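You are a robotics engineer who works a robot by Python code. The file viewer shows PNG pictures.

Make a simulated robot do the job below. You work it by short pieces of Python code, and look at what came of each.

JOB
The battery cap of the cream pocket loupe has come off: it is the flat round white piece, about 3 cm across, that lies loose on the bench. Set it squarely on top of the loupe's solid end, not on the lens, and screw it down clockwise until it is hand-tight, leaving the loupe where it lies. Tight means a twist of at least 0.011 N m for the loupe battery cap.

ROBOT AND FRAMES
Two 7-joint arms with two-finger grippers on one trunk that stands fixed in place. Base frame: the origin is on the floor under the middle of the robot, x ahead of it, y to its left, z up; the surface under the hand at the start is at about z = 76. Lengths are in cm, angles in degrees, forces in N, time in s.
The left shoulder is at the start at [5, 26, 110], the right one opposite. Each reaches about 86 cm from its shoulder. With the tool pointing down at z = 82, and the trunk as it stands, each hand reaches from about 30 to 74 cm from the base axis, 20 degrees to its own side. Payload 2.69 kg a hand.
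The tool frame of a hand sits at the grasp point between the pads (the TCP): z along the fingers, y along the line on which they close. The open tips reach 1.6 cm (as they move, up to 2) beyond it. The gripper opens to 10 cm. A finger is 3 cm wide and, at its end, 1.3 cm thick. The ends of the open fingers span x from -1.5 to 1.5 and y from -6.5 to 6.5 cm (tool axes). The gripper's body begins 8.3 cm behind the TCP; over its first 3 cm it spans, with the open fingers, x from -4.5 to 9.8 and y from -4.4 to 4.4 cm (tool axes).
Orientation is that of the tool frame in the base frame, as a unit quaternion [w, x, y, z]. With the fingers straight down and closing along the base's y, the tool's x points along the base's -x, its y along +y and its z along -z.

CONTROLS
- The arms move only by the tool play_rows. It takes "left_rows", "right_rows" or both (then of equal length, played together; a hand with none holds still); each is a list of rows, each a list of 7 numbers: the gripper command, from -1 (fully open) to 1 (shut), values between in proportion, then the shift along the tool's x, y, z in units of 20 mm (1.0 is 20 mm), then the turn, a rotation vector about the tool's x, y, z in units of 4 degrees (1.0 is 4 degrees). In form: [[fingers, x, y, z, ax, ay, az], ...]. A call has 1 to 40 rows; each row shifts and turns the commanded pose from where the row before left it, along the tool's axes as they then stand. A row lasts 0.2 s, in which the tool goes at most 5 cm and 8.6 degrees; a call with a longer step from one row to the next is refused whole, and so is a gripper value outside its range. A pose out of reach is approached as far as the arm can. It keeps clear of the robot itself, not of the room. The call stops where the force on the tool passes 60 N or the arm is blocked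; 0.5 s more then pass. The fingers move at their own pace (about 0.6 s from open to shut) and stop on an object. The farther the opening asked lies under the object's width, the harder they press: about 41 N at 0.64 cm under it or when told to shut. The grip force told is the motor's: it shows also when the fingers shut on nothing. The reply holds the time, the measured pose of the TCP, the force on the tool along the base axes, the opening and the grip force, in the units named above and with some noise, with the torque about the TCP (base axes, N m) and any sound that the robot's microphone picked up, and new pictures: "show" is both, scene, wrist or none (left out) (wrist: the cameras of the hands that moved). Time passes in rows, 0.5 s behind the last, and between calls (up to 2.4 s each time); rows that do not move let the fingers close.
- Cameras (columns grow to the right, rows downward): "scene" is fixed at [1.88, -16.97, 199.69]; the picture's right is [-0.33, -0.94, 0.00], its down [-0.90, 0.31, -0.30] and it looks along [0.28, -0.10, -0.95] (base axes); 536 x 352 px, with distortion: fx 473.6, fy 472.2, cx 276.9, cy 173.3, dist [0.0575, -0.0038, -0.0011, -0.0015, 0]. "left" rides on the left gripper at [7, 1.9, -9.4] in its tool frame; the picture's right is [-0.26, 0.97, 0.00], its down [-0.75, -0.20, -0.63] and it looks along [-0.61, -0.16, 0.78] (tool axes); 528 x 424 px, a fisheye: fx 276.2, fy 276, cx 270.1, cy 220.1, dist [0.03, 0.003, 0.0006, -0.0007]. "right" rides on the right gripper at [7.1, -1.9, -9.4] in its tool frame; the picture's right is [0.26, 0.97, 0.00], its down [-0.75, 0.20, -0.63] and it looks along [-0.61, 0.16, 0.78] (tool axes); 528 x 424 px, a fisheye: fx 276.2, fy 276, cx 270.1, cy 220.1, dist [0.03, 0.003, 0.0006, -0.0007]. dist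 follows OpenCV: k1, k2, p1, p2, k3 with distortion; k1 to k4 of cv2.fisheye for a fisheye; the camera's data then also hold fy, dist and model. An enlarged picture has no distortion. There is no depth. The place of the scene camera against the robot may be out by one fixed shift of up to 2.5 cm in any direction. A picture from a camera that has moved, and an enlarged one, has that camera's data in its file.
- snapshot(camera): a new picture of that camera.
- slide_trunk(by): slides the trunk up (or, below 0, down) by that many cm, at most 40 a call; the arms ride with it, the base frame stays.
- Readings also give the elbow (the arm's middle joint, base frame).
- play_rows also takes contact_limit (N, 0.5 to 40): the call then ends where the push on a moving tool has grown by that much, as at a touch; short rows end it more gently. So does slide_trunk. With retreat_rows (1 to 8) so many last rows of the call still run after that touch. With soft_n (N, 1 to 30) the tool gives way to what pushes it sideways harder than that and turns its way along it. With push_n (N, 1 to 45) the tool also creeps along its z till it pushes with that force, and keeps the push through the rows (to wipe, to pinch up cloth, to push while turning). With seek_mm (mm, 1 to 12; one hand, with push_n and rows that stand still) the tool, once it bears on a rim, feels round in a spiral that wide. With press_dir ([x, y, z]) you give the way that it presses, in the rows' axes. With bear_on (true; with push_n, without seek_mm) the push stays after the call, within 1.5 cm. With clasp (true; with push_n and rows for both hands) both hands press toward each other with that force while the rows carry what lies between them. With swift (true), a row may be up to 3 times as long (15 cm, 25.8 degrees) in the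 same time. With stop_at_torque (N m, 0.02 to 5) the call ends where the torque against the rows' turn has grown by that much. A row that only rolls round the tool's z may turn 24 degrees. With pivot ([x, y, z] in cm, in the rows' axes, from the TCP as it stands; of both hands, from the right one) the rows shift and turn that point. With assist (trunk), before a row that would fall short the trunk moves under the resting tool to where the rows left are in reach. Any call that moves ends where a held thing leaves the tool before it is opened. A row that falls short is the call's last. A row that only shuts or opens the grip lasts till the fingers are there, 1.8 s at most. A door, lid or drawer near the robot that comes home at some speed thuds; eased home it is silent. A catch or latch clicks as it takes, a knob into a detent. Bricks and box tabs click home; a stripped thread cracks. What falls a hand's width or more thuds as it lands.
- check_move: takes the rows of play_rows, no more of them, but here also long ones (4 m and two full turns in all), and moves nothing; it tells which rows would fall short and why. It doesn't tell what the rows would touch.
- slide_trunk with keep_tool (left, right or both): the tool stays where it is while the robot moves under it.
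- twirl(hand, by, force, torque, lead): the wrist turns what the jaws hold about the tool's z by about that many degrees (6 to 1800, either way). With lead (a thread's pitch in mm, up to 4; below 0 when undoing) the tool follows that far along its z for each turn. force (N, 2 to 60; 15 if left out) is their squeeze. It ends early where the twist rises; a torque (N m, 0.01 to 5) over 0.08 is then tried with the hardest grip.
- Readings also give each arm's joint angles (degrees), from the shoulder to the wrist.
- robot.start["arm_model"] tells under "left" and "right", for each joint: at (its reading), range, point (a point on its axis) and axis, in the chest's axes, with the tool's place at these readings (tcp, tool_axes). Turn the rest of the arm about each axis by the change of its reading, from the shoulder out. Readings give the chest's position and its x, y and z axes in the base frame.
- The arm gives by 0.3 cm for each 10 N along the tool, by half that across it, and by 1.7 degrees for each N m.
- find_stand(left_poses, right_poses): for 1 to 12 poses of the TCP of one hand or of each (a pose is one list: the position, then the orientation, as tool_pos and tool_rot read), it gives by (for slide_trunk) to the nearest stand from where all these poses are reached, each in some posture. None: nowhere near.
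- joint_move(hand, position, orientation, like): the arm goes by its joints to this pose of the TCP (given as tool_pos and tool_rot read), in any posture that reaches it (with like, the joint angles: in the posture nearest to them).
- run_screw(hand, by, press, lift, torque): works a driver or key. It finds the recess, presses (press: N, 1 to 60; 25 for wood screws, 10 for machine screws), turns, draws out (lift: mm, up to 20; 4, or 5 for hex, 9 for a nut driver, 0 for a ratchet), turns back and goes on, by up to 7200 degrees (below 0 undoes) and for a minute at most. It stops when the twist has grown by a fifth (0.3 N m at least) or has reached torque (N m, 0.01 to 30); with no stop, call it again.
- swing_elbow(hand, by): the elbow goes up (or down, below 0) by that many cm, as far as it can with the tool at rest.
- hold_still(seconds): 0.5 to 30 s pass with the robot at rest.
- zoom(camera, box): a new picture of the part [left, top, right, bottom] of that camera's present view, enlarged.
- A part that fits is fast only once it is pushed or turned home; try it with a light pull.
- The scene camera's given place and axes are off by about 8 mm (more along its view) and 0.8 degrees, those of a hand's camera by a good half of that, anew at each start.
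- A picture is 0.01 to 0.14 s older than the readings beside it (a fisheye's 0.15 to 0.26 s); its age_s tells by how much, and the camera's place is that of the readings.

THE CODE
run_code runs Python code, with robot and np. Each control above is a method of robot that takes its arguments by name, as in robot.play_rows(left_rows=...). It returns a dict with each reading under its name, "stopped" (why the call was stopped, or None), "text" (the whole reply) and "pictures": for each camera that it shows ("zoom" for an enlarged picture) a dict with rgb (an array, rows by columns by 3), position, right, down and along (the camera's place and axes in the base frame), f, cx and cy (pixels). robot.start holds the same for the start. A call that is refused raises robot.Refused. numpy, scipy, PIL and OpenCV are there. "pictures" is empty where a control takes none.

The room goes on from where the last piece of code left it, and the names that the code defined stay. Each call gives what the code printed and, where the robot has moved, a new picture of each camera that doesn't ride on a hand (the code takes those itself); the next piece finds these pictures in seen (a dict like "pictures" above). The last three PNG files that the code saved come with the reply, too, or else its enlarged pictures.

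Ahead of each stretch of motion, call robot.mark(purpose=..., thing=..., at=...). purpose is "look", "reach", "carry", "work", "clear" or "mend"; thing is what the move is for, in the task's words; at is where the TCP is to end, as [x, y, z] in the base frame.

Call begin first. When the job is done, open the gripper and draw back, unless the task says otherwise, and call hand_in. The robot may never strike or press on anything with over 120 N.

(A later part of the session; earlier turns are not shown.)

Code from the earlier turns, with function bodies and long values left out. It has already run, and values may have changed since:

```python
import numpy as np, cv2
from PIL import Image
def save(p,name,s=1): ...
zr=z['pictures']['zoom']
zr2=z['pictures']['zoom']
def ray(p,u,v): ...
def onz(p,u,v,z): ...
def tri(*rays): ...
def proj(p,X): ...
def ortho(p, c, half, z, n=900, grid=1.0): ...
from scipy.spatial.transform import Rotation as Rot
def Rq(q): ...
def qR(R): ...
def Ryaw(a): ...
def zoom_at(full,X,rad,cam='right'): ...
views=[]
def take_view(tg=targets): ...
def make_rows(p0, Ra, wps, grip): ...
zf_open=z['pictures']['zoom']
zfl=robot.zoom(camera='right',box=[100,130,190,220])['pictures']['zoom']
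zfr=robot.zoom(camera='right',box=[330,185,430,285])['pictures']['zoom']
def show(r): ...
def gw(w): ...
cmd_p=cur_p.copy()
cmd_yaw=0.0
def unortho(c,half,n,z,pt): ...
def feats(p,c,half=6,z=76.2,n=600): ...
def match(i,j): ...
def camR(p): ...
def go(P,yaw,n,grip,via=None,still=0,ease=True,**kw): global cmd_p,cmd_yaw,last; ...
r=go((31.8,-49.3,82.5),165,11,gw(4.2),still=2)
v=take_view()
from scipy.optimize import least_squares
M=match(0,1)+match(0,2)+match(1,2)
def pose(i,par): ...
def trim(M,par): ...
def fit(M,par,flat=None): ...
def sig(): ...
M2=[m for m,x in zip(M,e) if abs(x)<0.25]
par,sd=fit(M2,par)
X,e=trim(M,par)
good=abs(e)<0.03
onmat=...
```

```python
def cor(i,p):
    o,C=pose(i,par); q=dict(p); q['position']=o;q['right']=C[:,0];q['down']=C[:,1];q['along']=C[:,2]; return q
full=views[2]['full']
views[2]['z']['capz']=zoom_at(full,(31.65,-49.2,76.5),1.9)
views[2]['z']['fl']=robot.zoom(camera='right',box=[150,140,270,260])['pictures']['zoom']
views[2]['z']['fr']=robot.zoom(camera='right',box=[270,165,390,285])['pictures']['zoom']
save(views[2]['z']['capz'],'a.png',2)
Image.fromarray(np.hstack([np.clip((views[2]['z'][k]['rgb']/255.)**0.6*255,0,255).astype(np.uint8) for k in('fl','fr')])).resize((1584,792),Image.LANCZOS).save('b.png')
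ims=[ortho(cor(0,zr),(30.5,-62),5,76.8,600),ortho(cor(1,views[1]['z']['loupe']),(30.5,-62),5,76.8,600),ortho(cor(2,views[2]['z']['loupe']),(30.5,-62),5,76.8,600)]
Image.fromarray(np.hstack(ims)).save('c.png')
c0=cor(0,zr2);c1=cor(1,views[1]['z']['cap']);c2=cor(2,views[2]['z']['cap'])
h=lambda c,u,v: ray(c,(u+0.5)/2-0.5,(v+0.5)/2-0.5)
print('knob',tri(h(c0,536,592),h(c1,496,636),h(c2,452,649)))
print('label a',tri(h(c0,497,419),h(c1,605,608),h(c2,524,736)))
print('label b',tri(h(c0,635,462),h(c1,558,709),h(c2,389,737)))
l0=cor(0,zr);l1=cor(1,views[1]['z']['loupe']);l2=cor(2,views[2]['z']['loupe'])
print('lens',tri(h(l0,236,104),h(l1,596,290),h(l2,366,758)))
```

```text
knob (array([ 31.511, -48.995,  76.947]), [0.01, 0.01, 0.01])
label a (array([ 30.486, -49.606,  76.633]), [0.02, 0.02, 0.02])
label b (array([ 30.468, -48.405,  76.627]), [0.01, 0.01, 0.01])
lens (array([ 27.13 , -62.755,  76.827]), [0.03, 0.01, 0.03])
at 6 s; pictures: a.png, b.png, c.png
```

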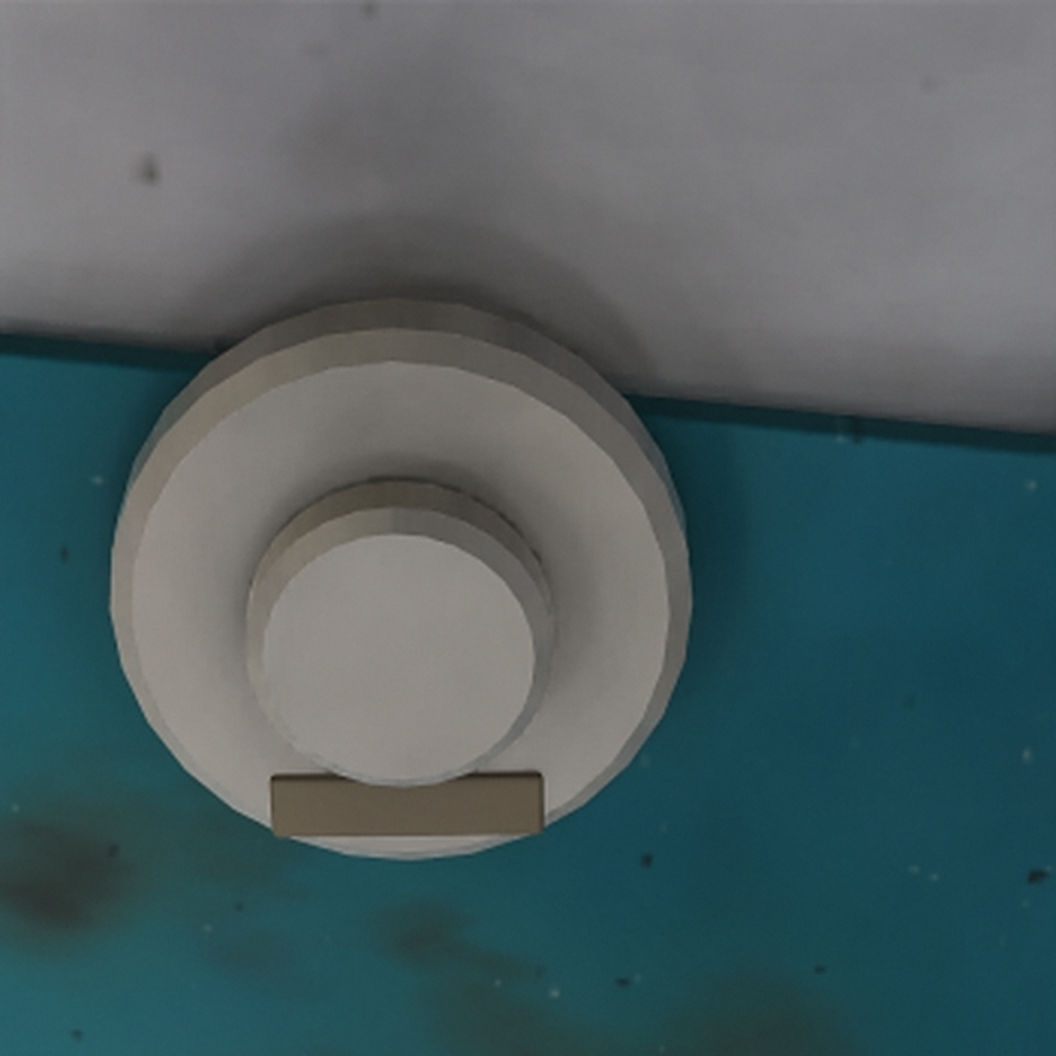

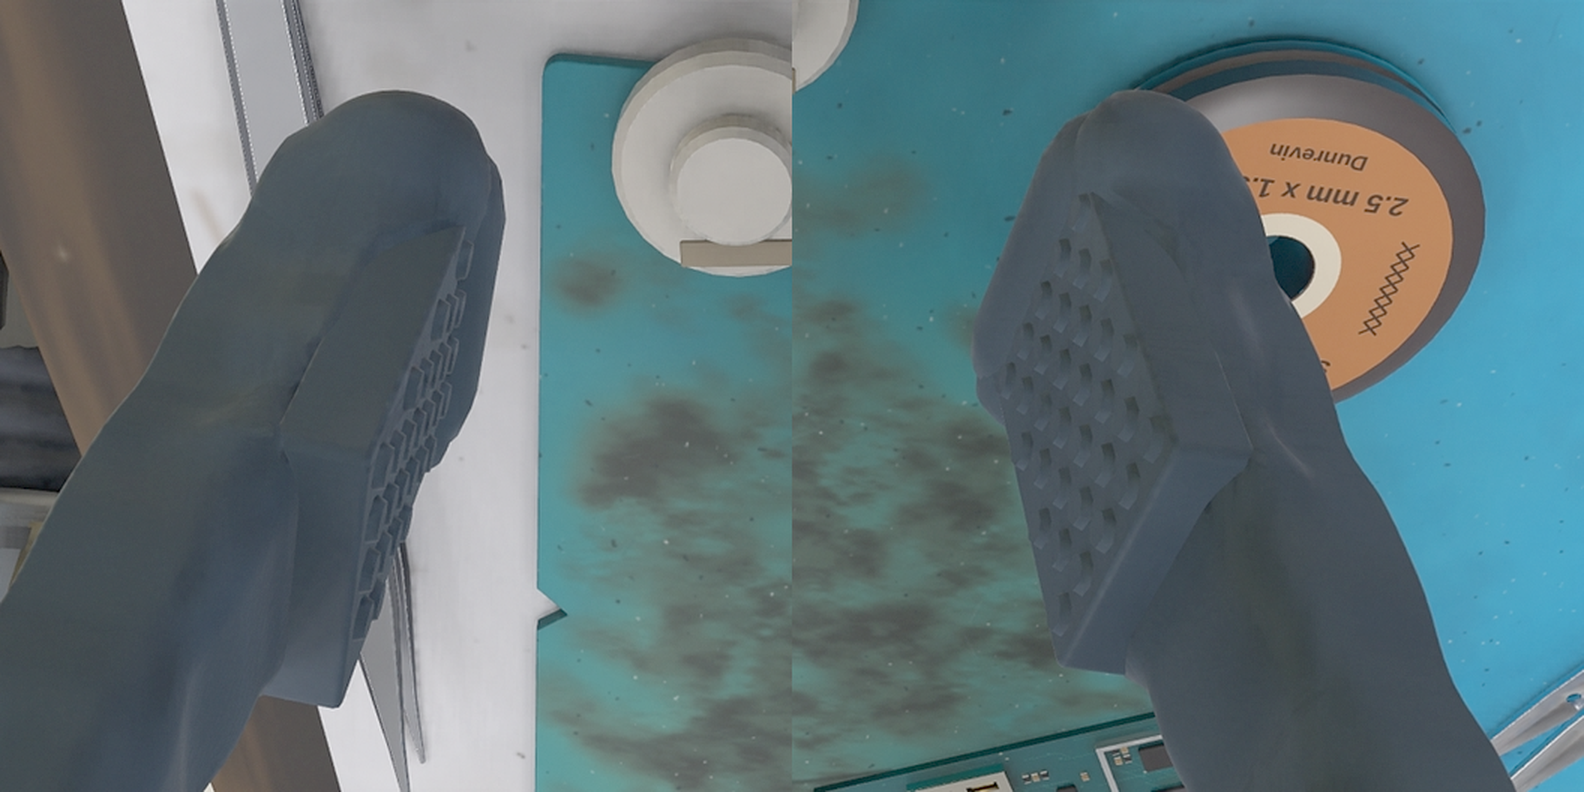

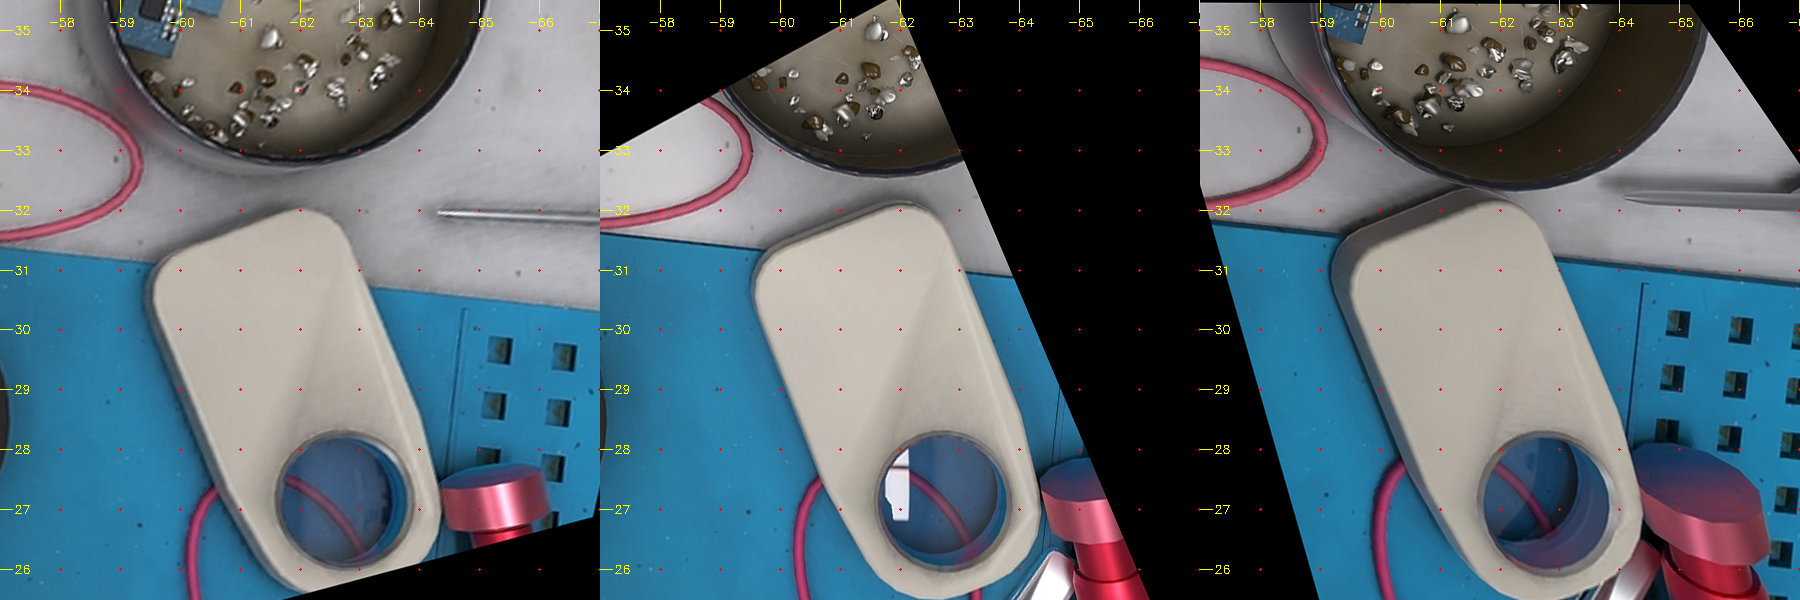

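```python
def toolcam(i,p):
    q=cor(i,p); Rt=Rq(views[i]['r']['right_tool_rot']); t=np.array(views[i]['r']['right_tool_pos'])
    q['position']=Rt.T@(q['position']-t)
    for k in('right','down','along'): q[k]=Rt.T@q[k]
    return q
fl=toolcam(2,views[2]['z']['fl']);fr=toolcam(2,views[2]['z']['fr'])
print(fl['position'])
my=np.array([1,-1,1.]);mx=np.array([-1,1,1.])
for a,b in [((465,228),(1090,192)),((367,460),(1180,445)),((340,707),(1060,665)),((283,450),(1250,455)),((492,158),(1080,115)),((440,463),(1000,420))]:
    o,d=ray(fl,a[0]/1.5,a[1]/1.5)
    print(tri((o*my,d*my),ray(fr,(b[0]-792)/1.5,b[1]/1.5)))
# hinge discs
fo=toolcam(0,zf_open)
o,d=h(fo,179,704); print('hinge',tri((o*my,d*my),h(fo,887,774)))
o,d=h(fo,272,211); print('padc open',tri((o*my,d*my),h(fo,808,333)))
# tin rim
t0=cor(0,views[0]['z']['tin']);t2=cor(2,views[2]['z']['tin'])
Image.fromarray(np.vstack([np.hstack([ortho(t,(35.5,-61.5),4,z,600) for t in(t0,t2)]) for z in (77.6,77.9)])).save('a.png')
Image.fromarray(ortho(cor(1,views[1]['z']['loupe']),(29,-62),4,76.8,1001,grid=0.5)).save('b.png')
Image.fromarray(np.hstack([np.clip((p['rgb']/255.)**0.6*255,0,255).astype(np.uint8) for p in(zfl,zfr)])).resize((1584,792),Image.LANCZOS).save('c.png')
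```

```text
[ 7.271 -1.761 -9.425]
(array([0.604, 2.536, 2.002]), [0.03, 0.03])
(array([ 0.666,  2.688, -1.093]), [0.04, 0.04])
(array([-1.491,  2.643, -1.178]), [0.01, 0.01])
(array([ 0.663,  3.187, -1.102]), [0.07, 0.07])
(array([0.843, 2.466, 2.77 ]), [0.04, 0.04])
(array([-1.32 ,  2.398,  1.408]), [0.05, 0.05])
hinge (array([ 1.522,  2.977, -7.285]), [0.02, 0.02])
padc open (array([1.244, 4.877, 0.411]), [0.0, 0.0])
at 6 s; pictures: a.png, b.png, c.png
```

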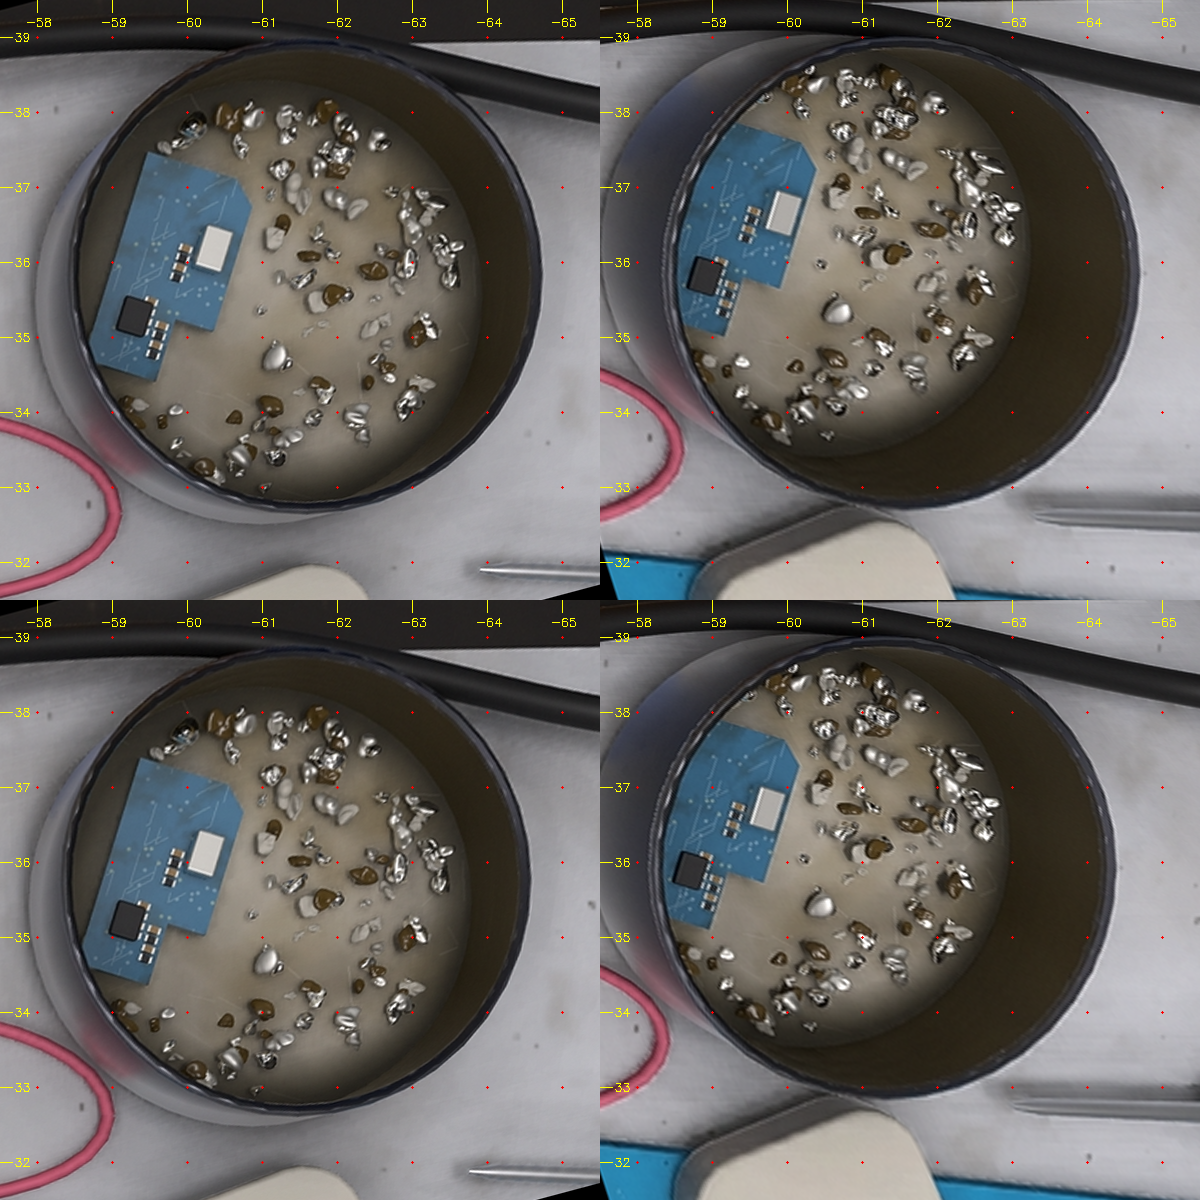

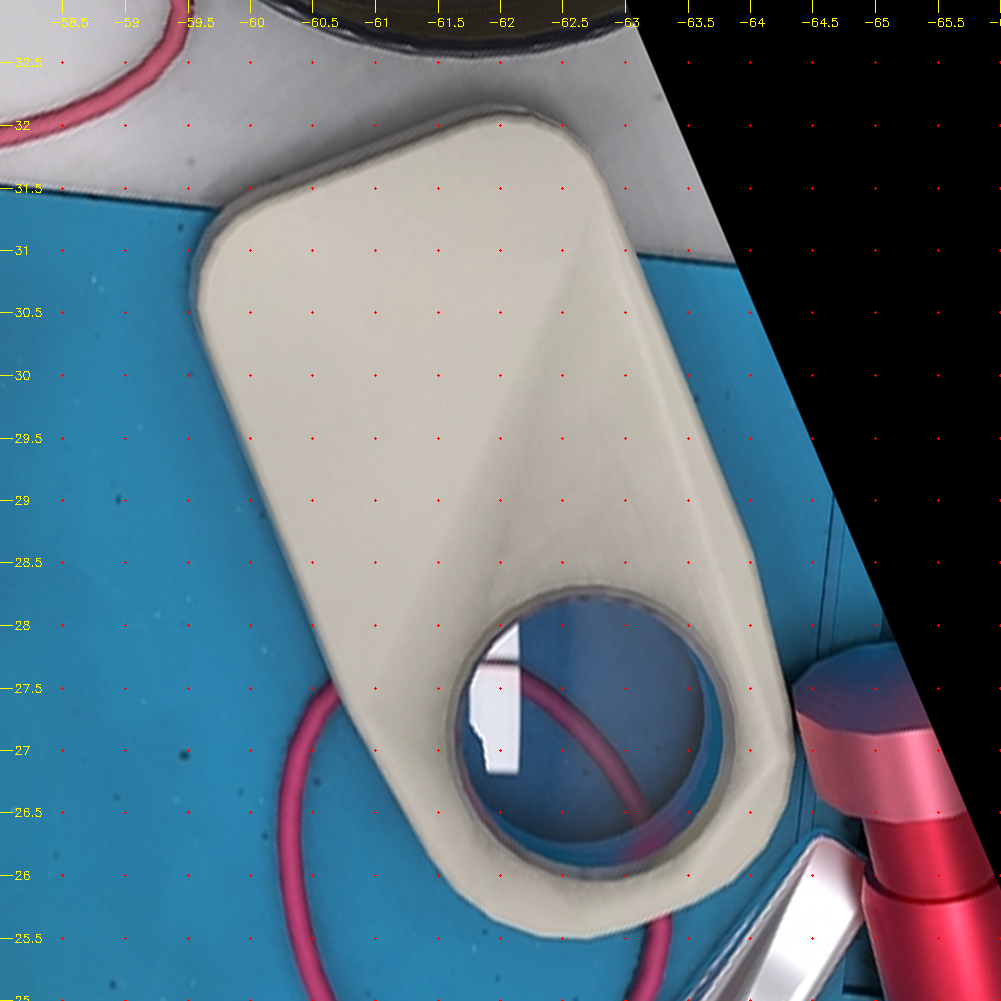

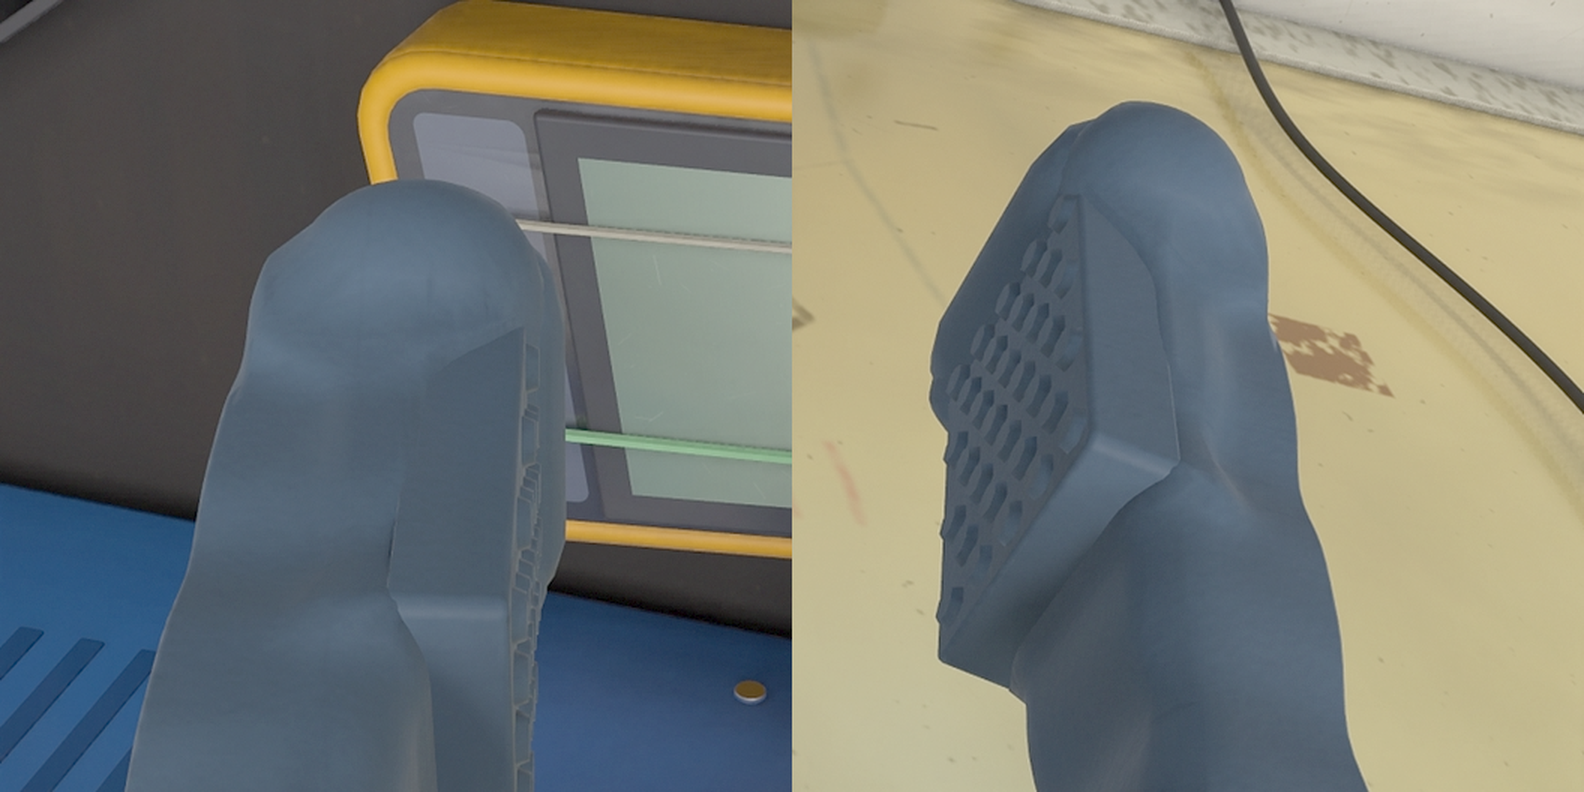

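```python
z=robot.zoom(camera='scene',box=[95,90,175,150]); p=z['pictures']['zoom']; save(p,'a.png',2)
z=robot.snapshot(camera='left'); lf=z['pictures']['left']; save(lf,'b.png',2)
c=proj(lf,[31.8,-49.3,80]); print(c)
if 0<c[0]<528:
    z=robot.zoom(camera='left',box=[int(max(0,c[0]-35)),int(c[1]-35),int(c[0]+35),int(c[1]+35)]); save(z['pictures']['zoom'],'c.png',2)
```

```text
[-49.122 111.593]
at 6 s; pictures: a.png, b.png
```

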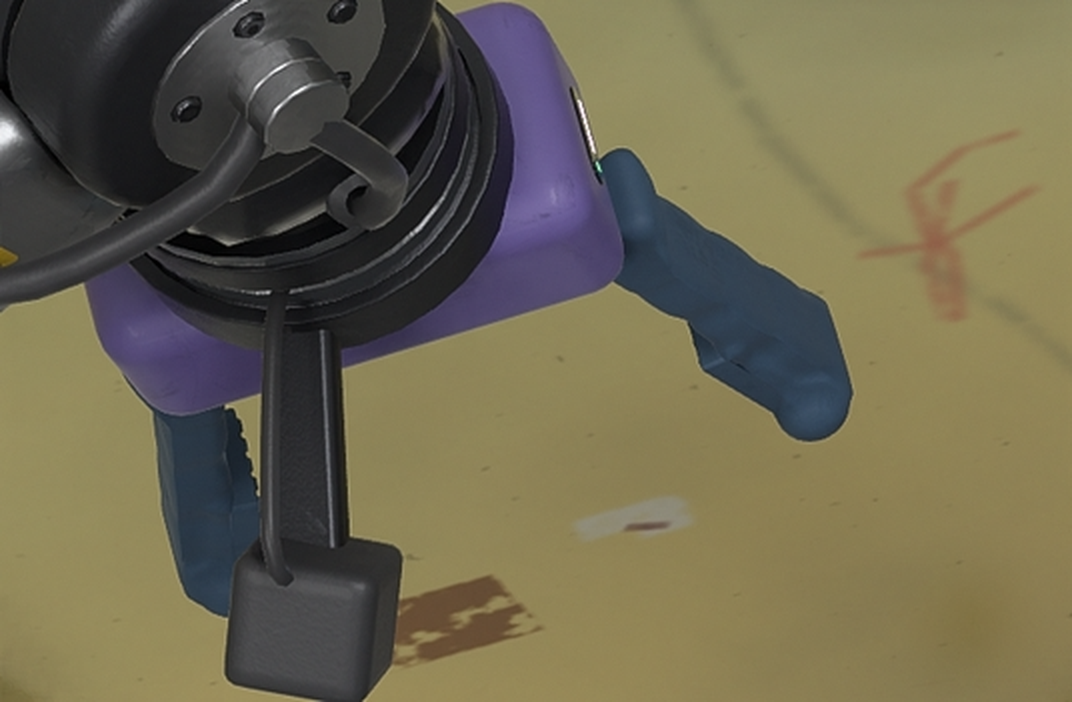

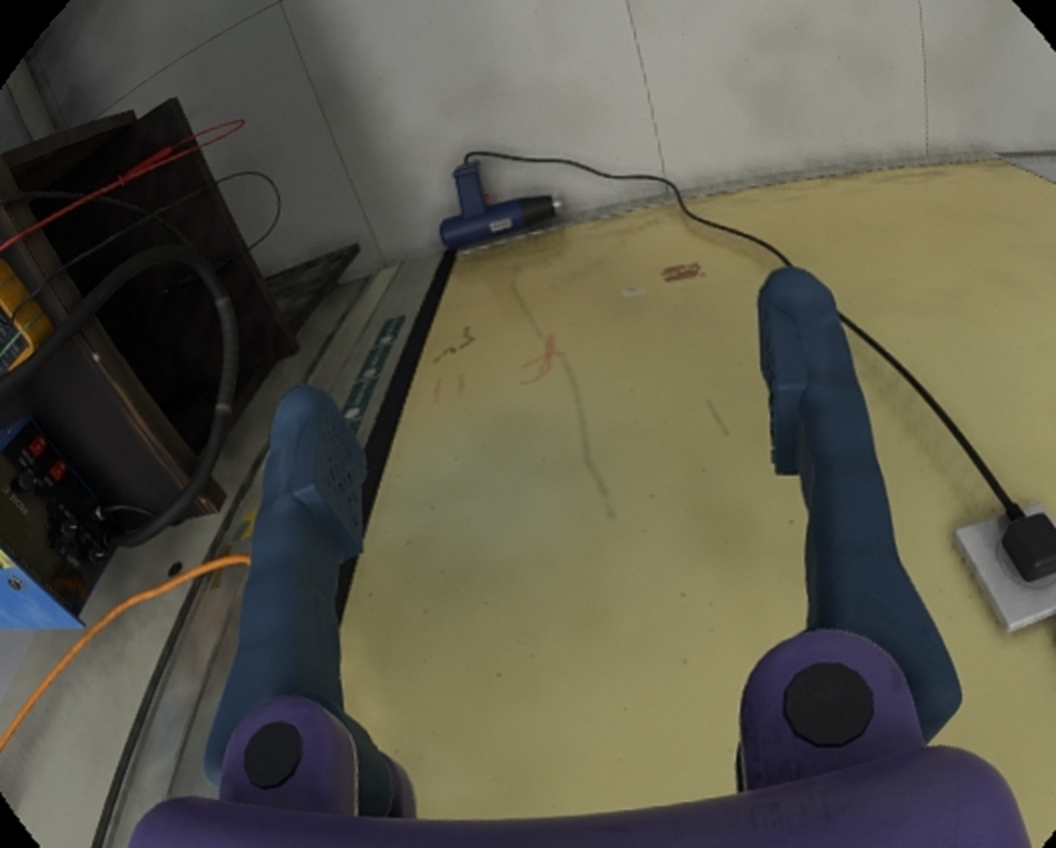

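```python
N=np.array([7.05,-1.89,-9.4])
def tcp(i):
    return views[i]['full']['position']-Rq(views[i]['r']['right_tool_rot'])@N
for i in range(3): print(tcp(i)-views[i]['r']['right_tool_pos'])
cz=cor(2,views[2]['z']['capz'])
print('knob d',np.linalg.norm(onz(cz,247/2,630/2,76.85)-onz(cz,553/2,630/2,76.85)),'disc d',np.linalg.norm(onz(cz,110/2,605/2,76.47)-onz(cz,692/2,605/2,76.47)))
for nm,v_,r_ in [('bottom',297,1.25),('side top',328,1.25),('top',361,1.15),('knob base',477,0.64),('knob side',507,0.64)]:
    print(nm,[z for z in np.arange(75.5,77.5,0.01) if abs(np.linalg.norm(onz(cz,200,v_/2,z)[:2]-[31.51,-49.0])-r_)<0.003])
d=np.array([31.51,-49.0,79.45])-tcp(2); print(d)
robot.mark(purpose='reach',thing='loupe battery cap',at=[31.45,-49.05,78.6])
r=go(cmd_p+d,165,5,list(np.linspace(gw(3.6),gw(2.0),5)),still=2)
show(r)
def look(tg):
    v=take_view(tg); v['r']=last; return v
v=look({'capz':((31.5,-49,76.8),2.8)})
def bright(p,g=0.7): return np.clip((p['rgb']/255.)**g*255,0,255).astype(np.uint8)
def saveb(p,name,s=2): Image.fromarray(bright(p)).resize((p['rgb'].shape[1]*s,p['rgb'].shape[0]*s),Image.LANCZOS).save(name)
saveb(v['z']['capz'],'a.png'); print(tcp(3))
```

```text
[0.14 0.12 0.07]
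[-0.058  0.126  0.103]
[0.081 0.103 0.011]
knob d 1.2953014576692585 disc d 2.5143389883344813
bottom [np.float64(76.16000000000034)]
side top [np.float64(76.4700000000005), np.float64(76.4800000000005)]
top [np.float64(76.57000000000055), np.float64(76.58000000000055)]
knob base [np.float64(76.58000000000055)]
knob side [np.float64(76.8600000000007)]
[-0.481  0.257 -3.151]
stopped None
clock 7.4
right_tool_pos [31.41, -48.98, 79.51]
right_tool_rot [0.001, 0.991, -0.132, 0.0]
right_force [0.0, 0.0, -0.5]
right_ft_torque [0.01, -0.04, 0.05]
right_gripper_width 1.99
right_finger_force 0.1
right_joint angles [19.3, 100.5, -45.8, 119.0, 86.1, -62.4, -140.7]
right_elbow [5.13, -58.78, 114.79]
[ 31.459 -48.917  79.502]
at 7 s; pictures: scene, a.png
```

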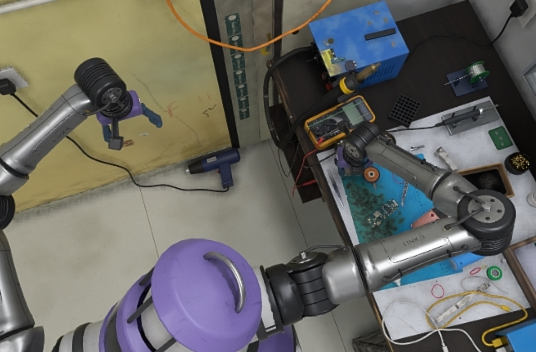

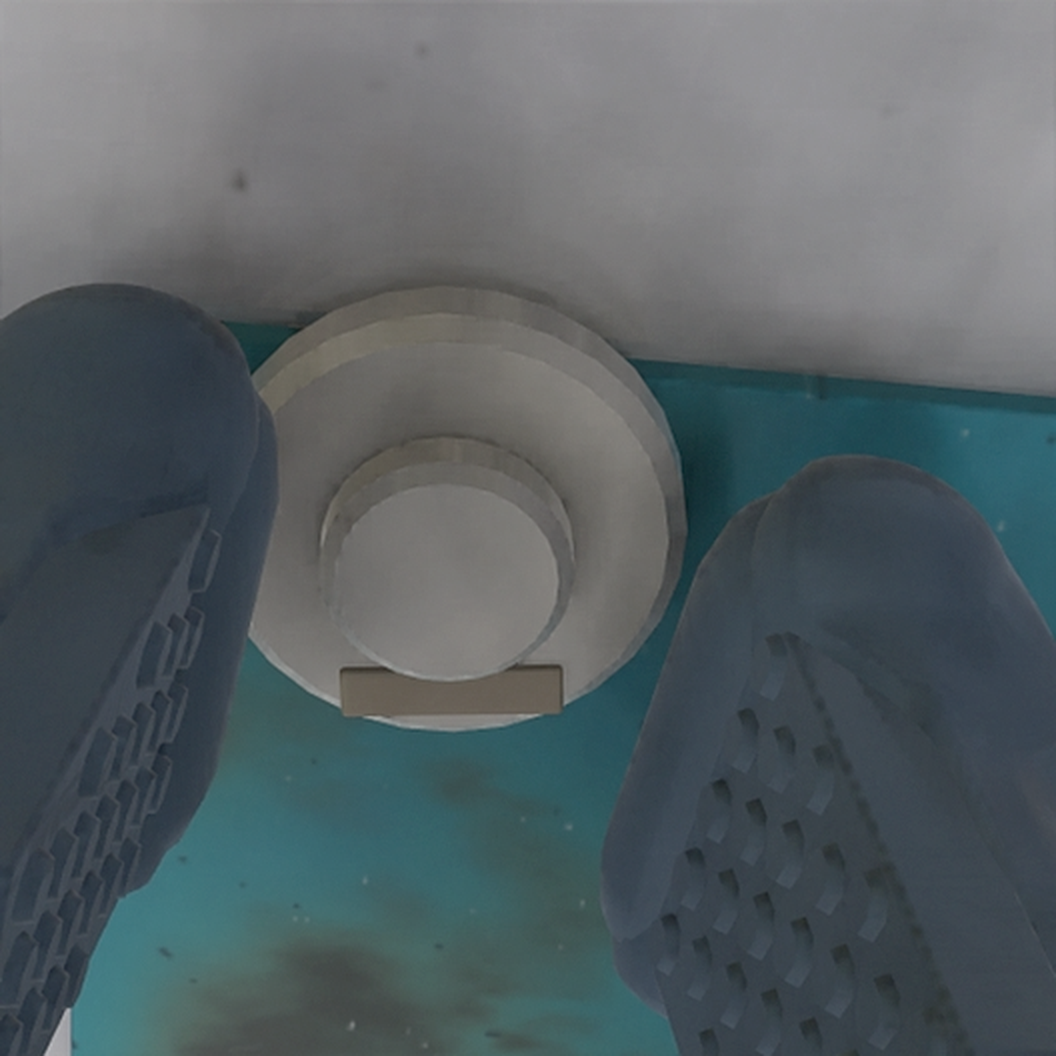

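```python
def toolcam(i,p):
    q=cor(i,p); Rt=Rq(views[i]['r']['right_tool_rot'])
    q['position']=N+par[:3]
    for k in('right','down','along'): q[k]=Rt.T@q[k]
    return q
q=toolcam(3,views[3]['z']['capz']); c=cor(3,views[3]['z']['capz'])
print('knob world',onz(c,447/2,580/2,76.95),'tool',onz(q,447/2,580/2,tcp(3)[2]-76.95))
for a,b in [((210,505),(790,635)),((262,400),(770,497))]:
    o,d=h(q,*a); print(tri((o*my,d*my),h(q,*b)))
for pt in [(278,480),(217,770),(700,565),(602,865),(262,400),(770,497),(130,893),(618,975),(110,284),(850,456)]:
    print(pt,onz(q,pt[0]/2,pt[1]/2,1.7),onz(q,pt[0]/2,pt[1]/2,2.0))
```

```text
knob world [ 31.526 -48.908  76.95 ] tool [ 0.062 -0.031  2.552]
(array([1.092, 1.337, 1.021]), [0.01, 0.01])
(array([1.359, 1.194, 1.662]), [0.05, 0.05])
(278, 480) [ 0.894 -1.035  1.7  ] [ 0.723 -1.019  2.   ]
(217, 770) [-0.801 -0.99   1.7  ] [-1.018 -0.972  2.   ]
(700, 565) [0.961 0.994 1.7  ] [0.792 1.065 2.   ]
(602, 865) [-0.881  1.045  1.7  ] [-1.1    1.118  2.   ]
(262, 400) [ 1.278 -1.19   1.7  ] [ 1.118 -1.178  2.   ]
(770, 497) [1.396 1.199 1.7  ] [1.239 1.275 2.   ]
(130, 893) [-1.688 -1.275  1.7  ] [-1.929 -1.266  2.   ]
(618, 975) [-1.569  1.334  1.7  ] [-1.807  1.415  2.   ]
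(110, 284) [ 1.662 -1.953  1.7  ] [ 1.512 -1.961  2.   ]
(850, 456) [1.696 1.487 1.7  ] [1.546 1.572 2.   ]
at 7 s; pictures: none, as the robot has not moved
```

```python
g=gw(1.65)
rows=[[g,0.03,-0.015,0.15,0,0,0],[g,0,0,0.125,0,0,0],[g,0,0,0.075,0,0,0]]+[[g,0,0,0.03,0,0,0]]*8
last=r=robot.play_rows(right_rows=rows,contact_limit=2.0)
print(r['text'])
v=look({'capz':((31.5,-49,76.8),2.8)}); saveb(v['z']['capz'],'a.png'); i=len(views)-1; print(tcp(i))
```

```text
clock: 8.7
left_tool_pos: [51.25, -0.57, 99.8]
left_tool_rot: [0.0, -0.001, 1.0, 0.0]
left_force: [1.0, 1.0, 0.4]
left_ft_torque: [0.03, 0.03, 0.0]
left_gripper_width: 10.01
left_finger_force: 0.1
left_joint angles: [94.4, 6.0, -78.0, 73.5, -89.3, 103.2, -111.9]
left_elbow: [38.13, 27.65, 112.94]
right_tool_pos: [31.34, -48.92, 78.8]
right_tool_rot: [0.001, 0.991, -0.132, 0.0]
right_force: [-0.3, 0.2, 1.0]
right_ft_torque: [0.02, -0.02, -0.01]
right_gripper_width: 1.68
right_finger_force: 0.0
right_joint angles: [18.9, 99.9, -46.2, 118.7, 85.3, -61.9, -140.5]
right_elbow: [5.06, -58.66, 114.32]
right joints allow a turn about the tool's z of: [310.0, -30.0]
trunk travel left (down, up): [-15.8, 16.4]
chest position: [-0.1, -0.04, 110.11]
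chest axes: [[1.0, 0.0, 0.0001], [0.0, 1.0, 0.0], [-0.0001, 0.0, 1.0]]
stopped in row 4 (right hand): the force on the tool changed by as much as was asked; the commanded pose now lies on the row's line, as far along as the tool got
[ 31.559 -48.797  78.912]
at 9 s; pictures: scene, a.png
```

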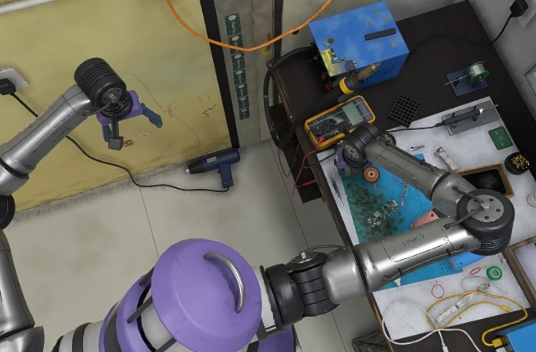

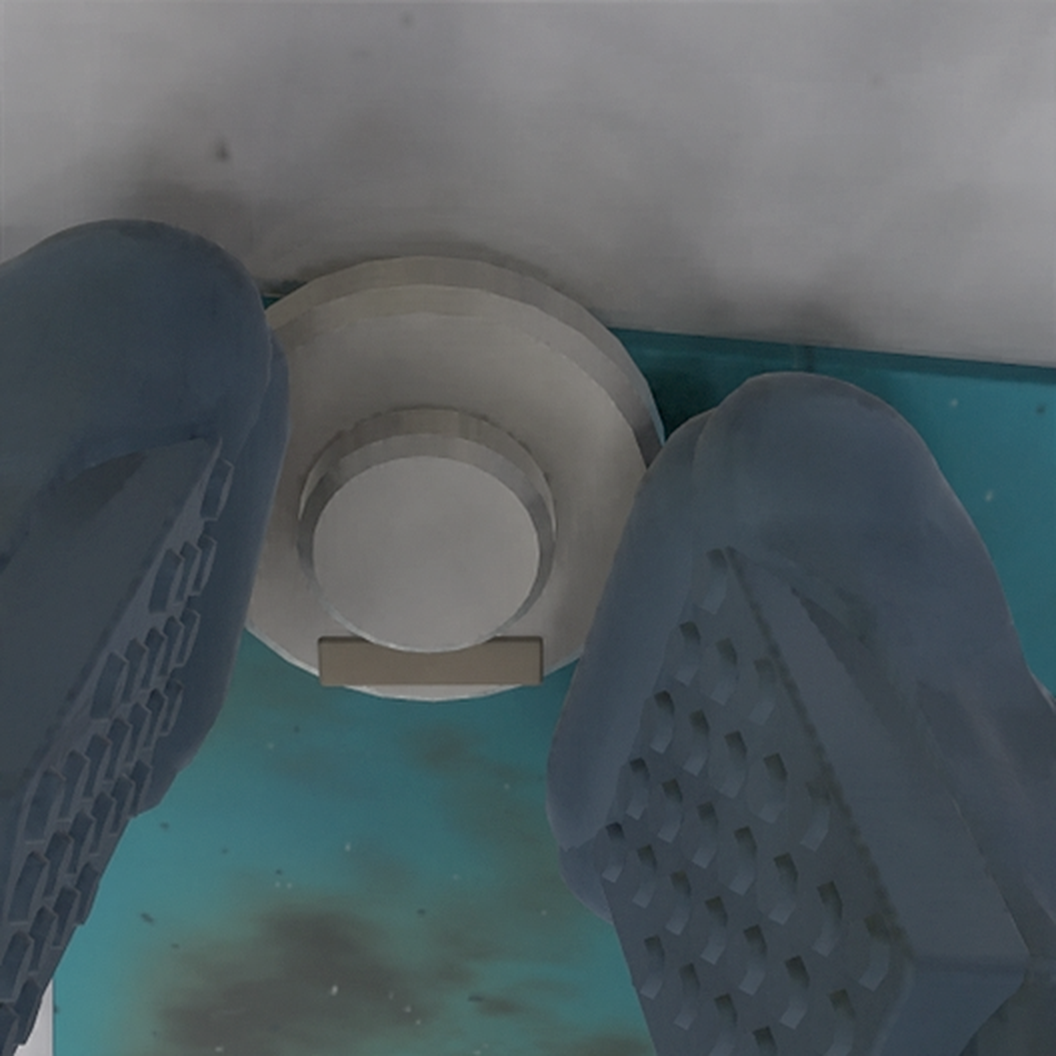

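```python
rows=[[g,0,0,0.04,0,0,0]]*4+[[g,0,0,0,0,0,0]]*3
last=r=robot.play_rows(right_rows=rows,contact_limit=4.0)
print('\n'.join(l for l in r['text'].split('\n') if not l.startswith('left')))
v=look({'capz':((31.5,-49,76.8),2.8)}); saveb(v['z']['capz'],'a.png'); i=len(views)-1; print(tcp(i))
```

```text
clock: 9.9
right_tool_pos: [31.66, -48.98, 78.85]
right_tool_rot: [0.001, 0.991, -0.132, 0.0]
right_force: [-0.1, 0.1, 0.4]
right_ft_torque: [0.04, -0.01, 0.01]
right_gripper_width: 1.68
right_finger_force: 0.3
right_joint angles: [18.9, 99.7, -46.0, 118.5, 85.2, -62.1, -140.5]
right_elbow: [4.86, -58.87, 114.27]
right joints allow a turn about the tool's z of: [310.0, -30.0]
trunk travel left (down, up): [-15.8, 16.4]
chest position: [-0.09, -0.03, 110.11]
chest axes: [[1.0, 0.0, 0.0001], [0.0, 1.0, -0.0001], [-0.0001, 0.0001, 1.0]]
stopped in row 4 (right hand): the force on the tool changed by as much as was asked; the commanded pose now lies on the row's line, as far along as the tool got
[ 31.649 -48.797  78.952]
at 10 s; pictures: scene, a.png
```

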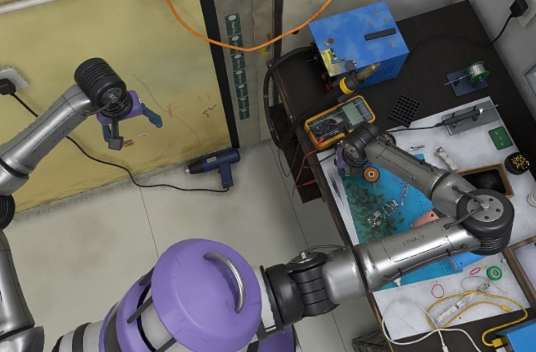

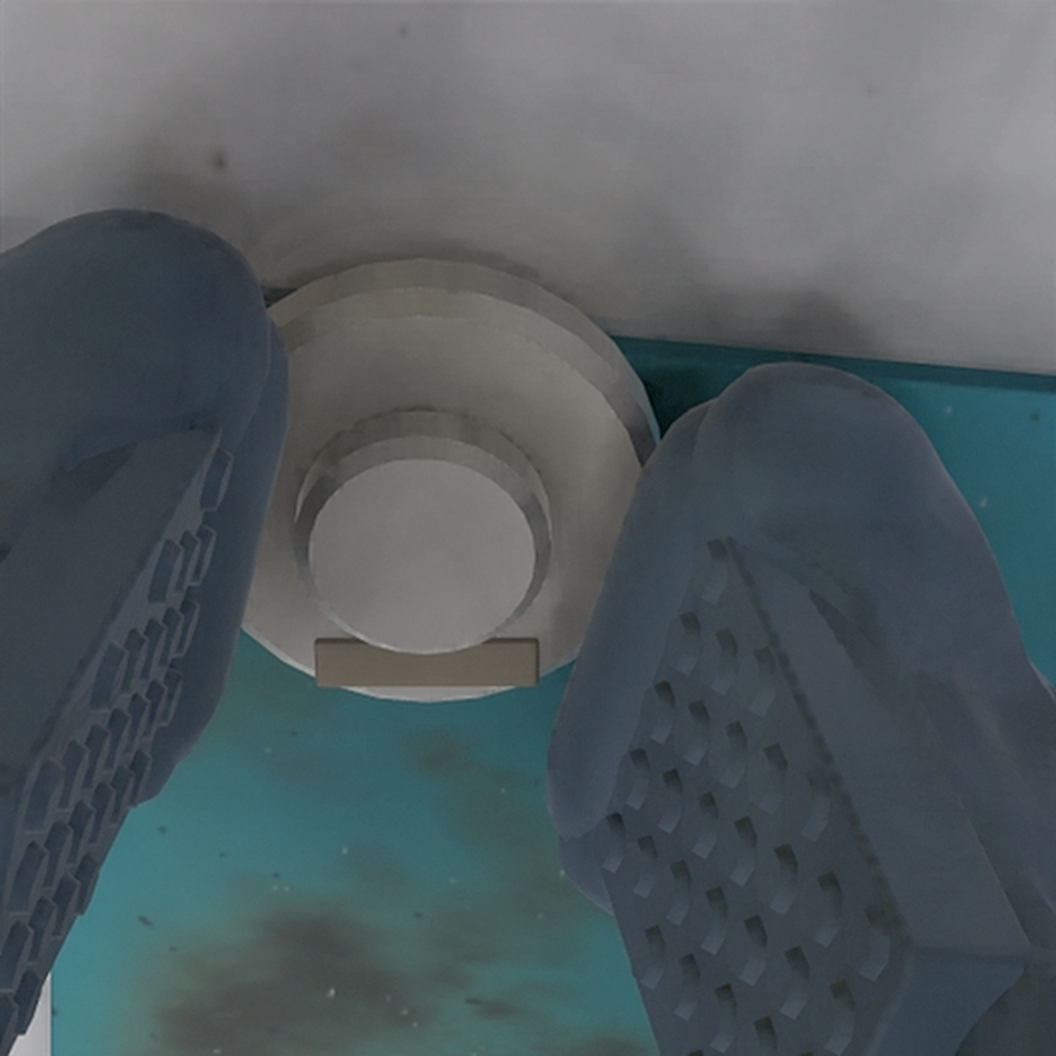

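```python
i=len(views)-1
q=toolcam(i,views[i]['z']['capz'])
for z in (1.3,1.5,1.7,1.9,2.1):
    print(z,'knob d',np.linalg.norm(onz(q,294/2,537/2,z+0.09)-onz(q,551/2,537/2,z+0.09)),'label',np.linalg.norm(onz(q,316/2,686/2,z+0.32)-onz(q,538/2,685/2,z+0.32)),'centre',onz(q,422/2,555/2,z))
    print('   tips',onz(q,288/2,410/2,z),onz(q,222/2,695/2,z),onz(q,640/2,475/2,z),onz(q,548/2,760/2,z))
fl=toolcam(2,views[2]['z']['fl']);fr=toolcam(2,views[2]['z']['fr'])
for z in (1.5,1.85): print(onz(fl,505/1.5,205/1.5,z),onz(fl,475/1.5,398/1.5,z),onz(fr,(1042-792)/1.5,160/1.5,z),onz(fr,(975-792)/1.5,335/1.5,z))
```

```text
1.3 knob d 1.237606128007792 label 1.139400322496527 centre [ 0.445 -0.113  1.3  ]
   tips [ 1.056 -0.903  1.3  ] [-0.615 -0.877  1.3  ] [1.14  0.768 1.3  ] [-0.591  0.809  1.3  ]
1.5 knob d 1.260545483107744 label 1.1600786374535044 centre [ 0.319 -0.084  1.5  ]
   tips [ 0.94  -0.889  1.5  ] [-0.761 -0.862  1.5  ] [1.026 0.813 1.5  ] [-0.737  0.855  1.5  ]
1.7 knob d 1.2834848382076953 label 1.1807569524104822 centre [ 0.192 -0.056  1.7  ]
   tips [ 0.825 -0.875  1.7  ] [-0.908 -0.848  1.7  ] [0.912 0.858 1.7  ] [-0.883  0.901  1.7  ]
1.9 knob d 1.3064241933076473 label 1.2014352673674598 centre [ 0.065 -0.027  1.9  ]
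   tips [ 0.71  -0.862  1.9  ] [-1.054 -0.834  1.9  ] [0.799 0.903 1.9  ] [-1.029  0.946  1.9  ]
2.1 knob d 1.3293635484075994 label 1.2221135823244373 centre [-0.061  0.001  2.1  ]
   tips [ 0.595 -0.848  2.1  ] [-1.201 -0.82   2.1  ] [0.685 0.948 2.1  ] [-1.175  0.992  2.1  ]
[ 1.09  -2.126  1.5  ] [-0.652 -2.097  1.5  ] [1.073 1.994 1.5  ] [-0.66   2.048  1.5  ]
[ 0.893 -2.142  1.85 ] [-0.905 -2.112  1.85 ] [0.875 2.111 1.85 ] [-0.913  2.167  1.85 ]
at 10 s; pictures: none, as the robot has not moved
```

```python
def rep(r): print('\n'.join(l for l in r['text'].split('\n') if not l.startswith(('left','chest','trunk'))))
g=gw(0.95)
last=r=robot.play_rows(right_rows=[[gw(1.33),0,0,0,0,0,0]]+[[g,0,0,0,0,0,0]]*3)
rep(r)
BOX=[222,160,302,240]
def grip_pic(name):
    p=robot.zoom(camera='right',box=BOX)['pictures']['zoom']; saveb(p,name); return p
print(proj(views[-1]['full'],[31.5,-49,76.8]))
v=look({'capz':((31.5,-49,76.8),2.8)}); saveb(v['z']['capz'],'a.png'); v['z']['grip']=grip_pic('b.png')
```

```text
clock: 11.0
right_tool_pos: [31.46, -48.98, 79.26]
right_tool_rot: [0.0, 0.991, -0.133, 0.003]
right_force: [-0.5, 0.1, 8.1]
right_mean force: [-0.71, -0.46, 6.49]
right_ft_torque: [0.11, 0.01, -0.01]
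right_gripper_width: 1.05
right_finger_force: 6.8
right_joint angles: [19.1, 100.1, -45.9, 118.7, 85.7, -61.9, -140.7]
right_elbow: [5.03, -58.71, 114.74]
right joints allow a turn about the tool's z of: [310.0, -30.0]
[274.521 190.34 ]
at 11 s; pictures: scene, a.png, b.png
```

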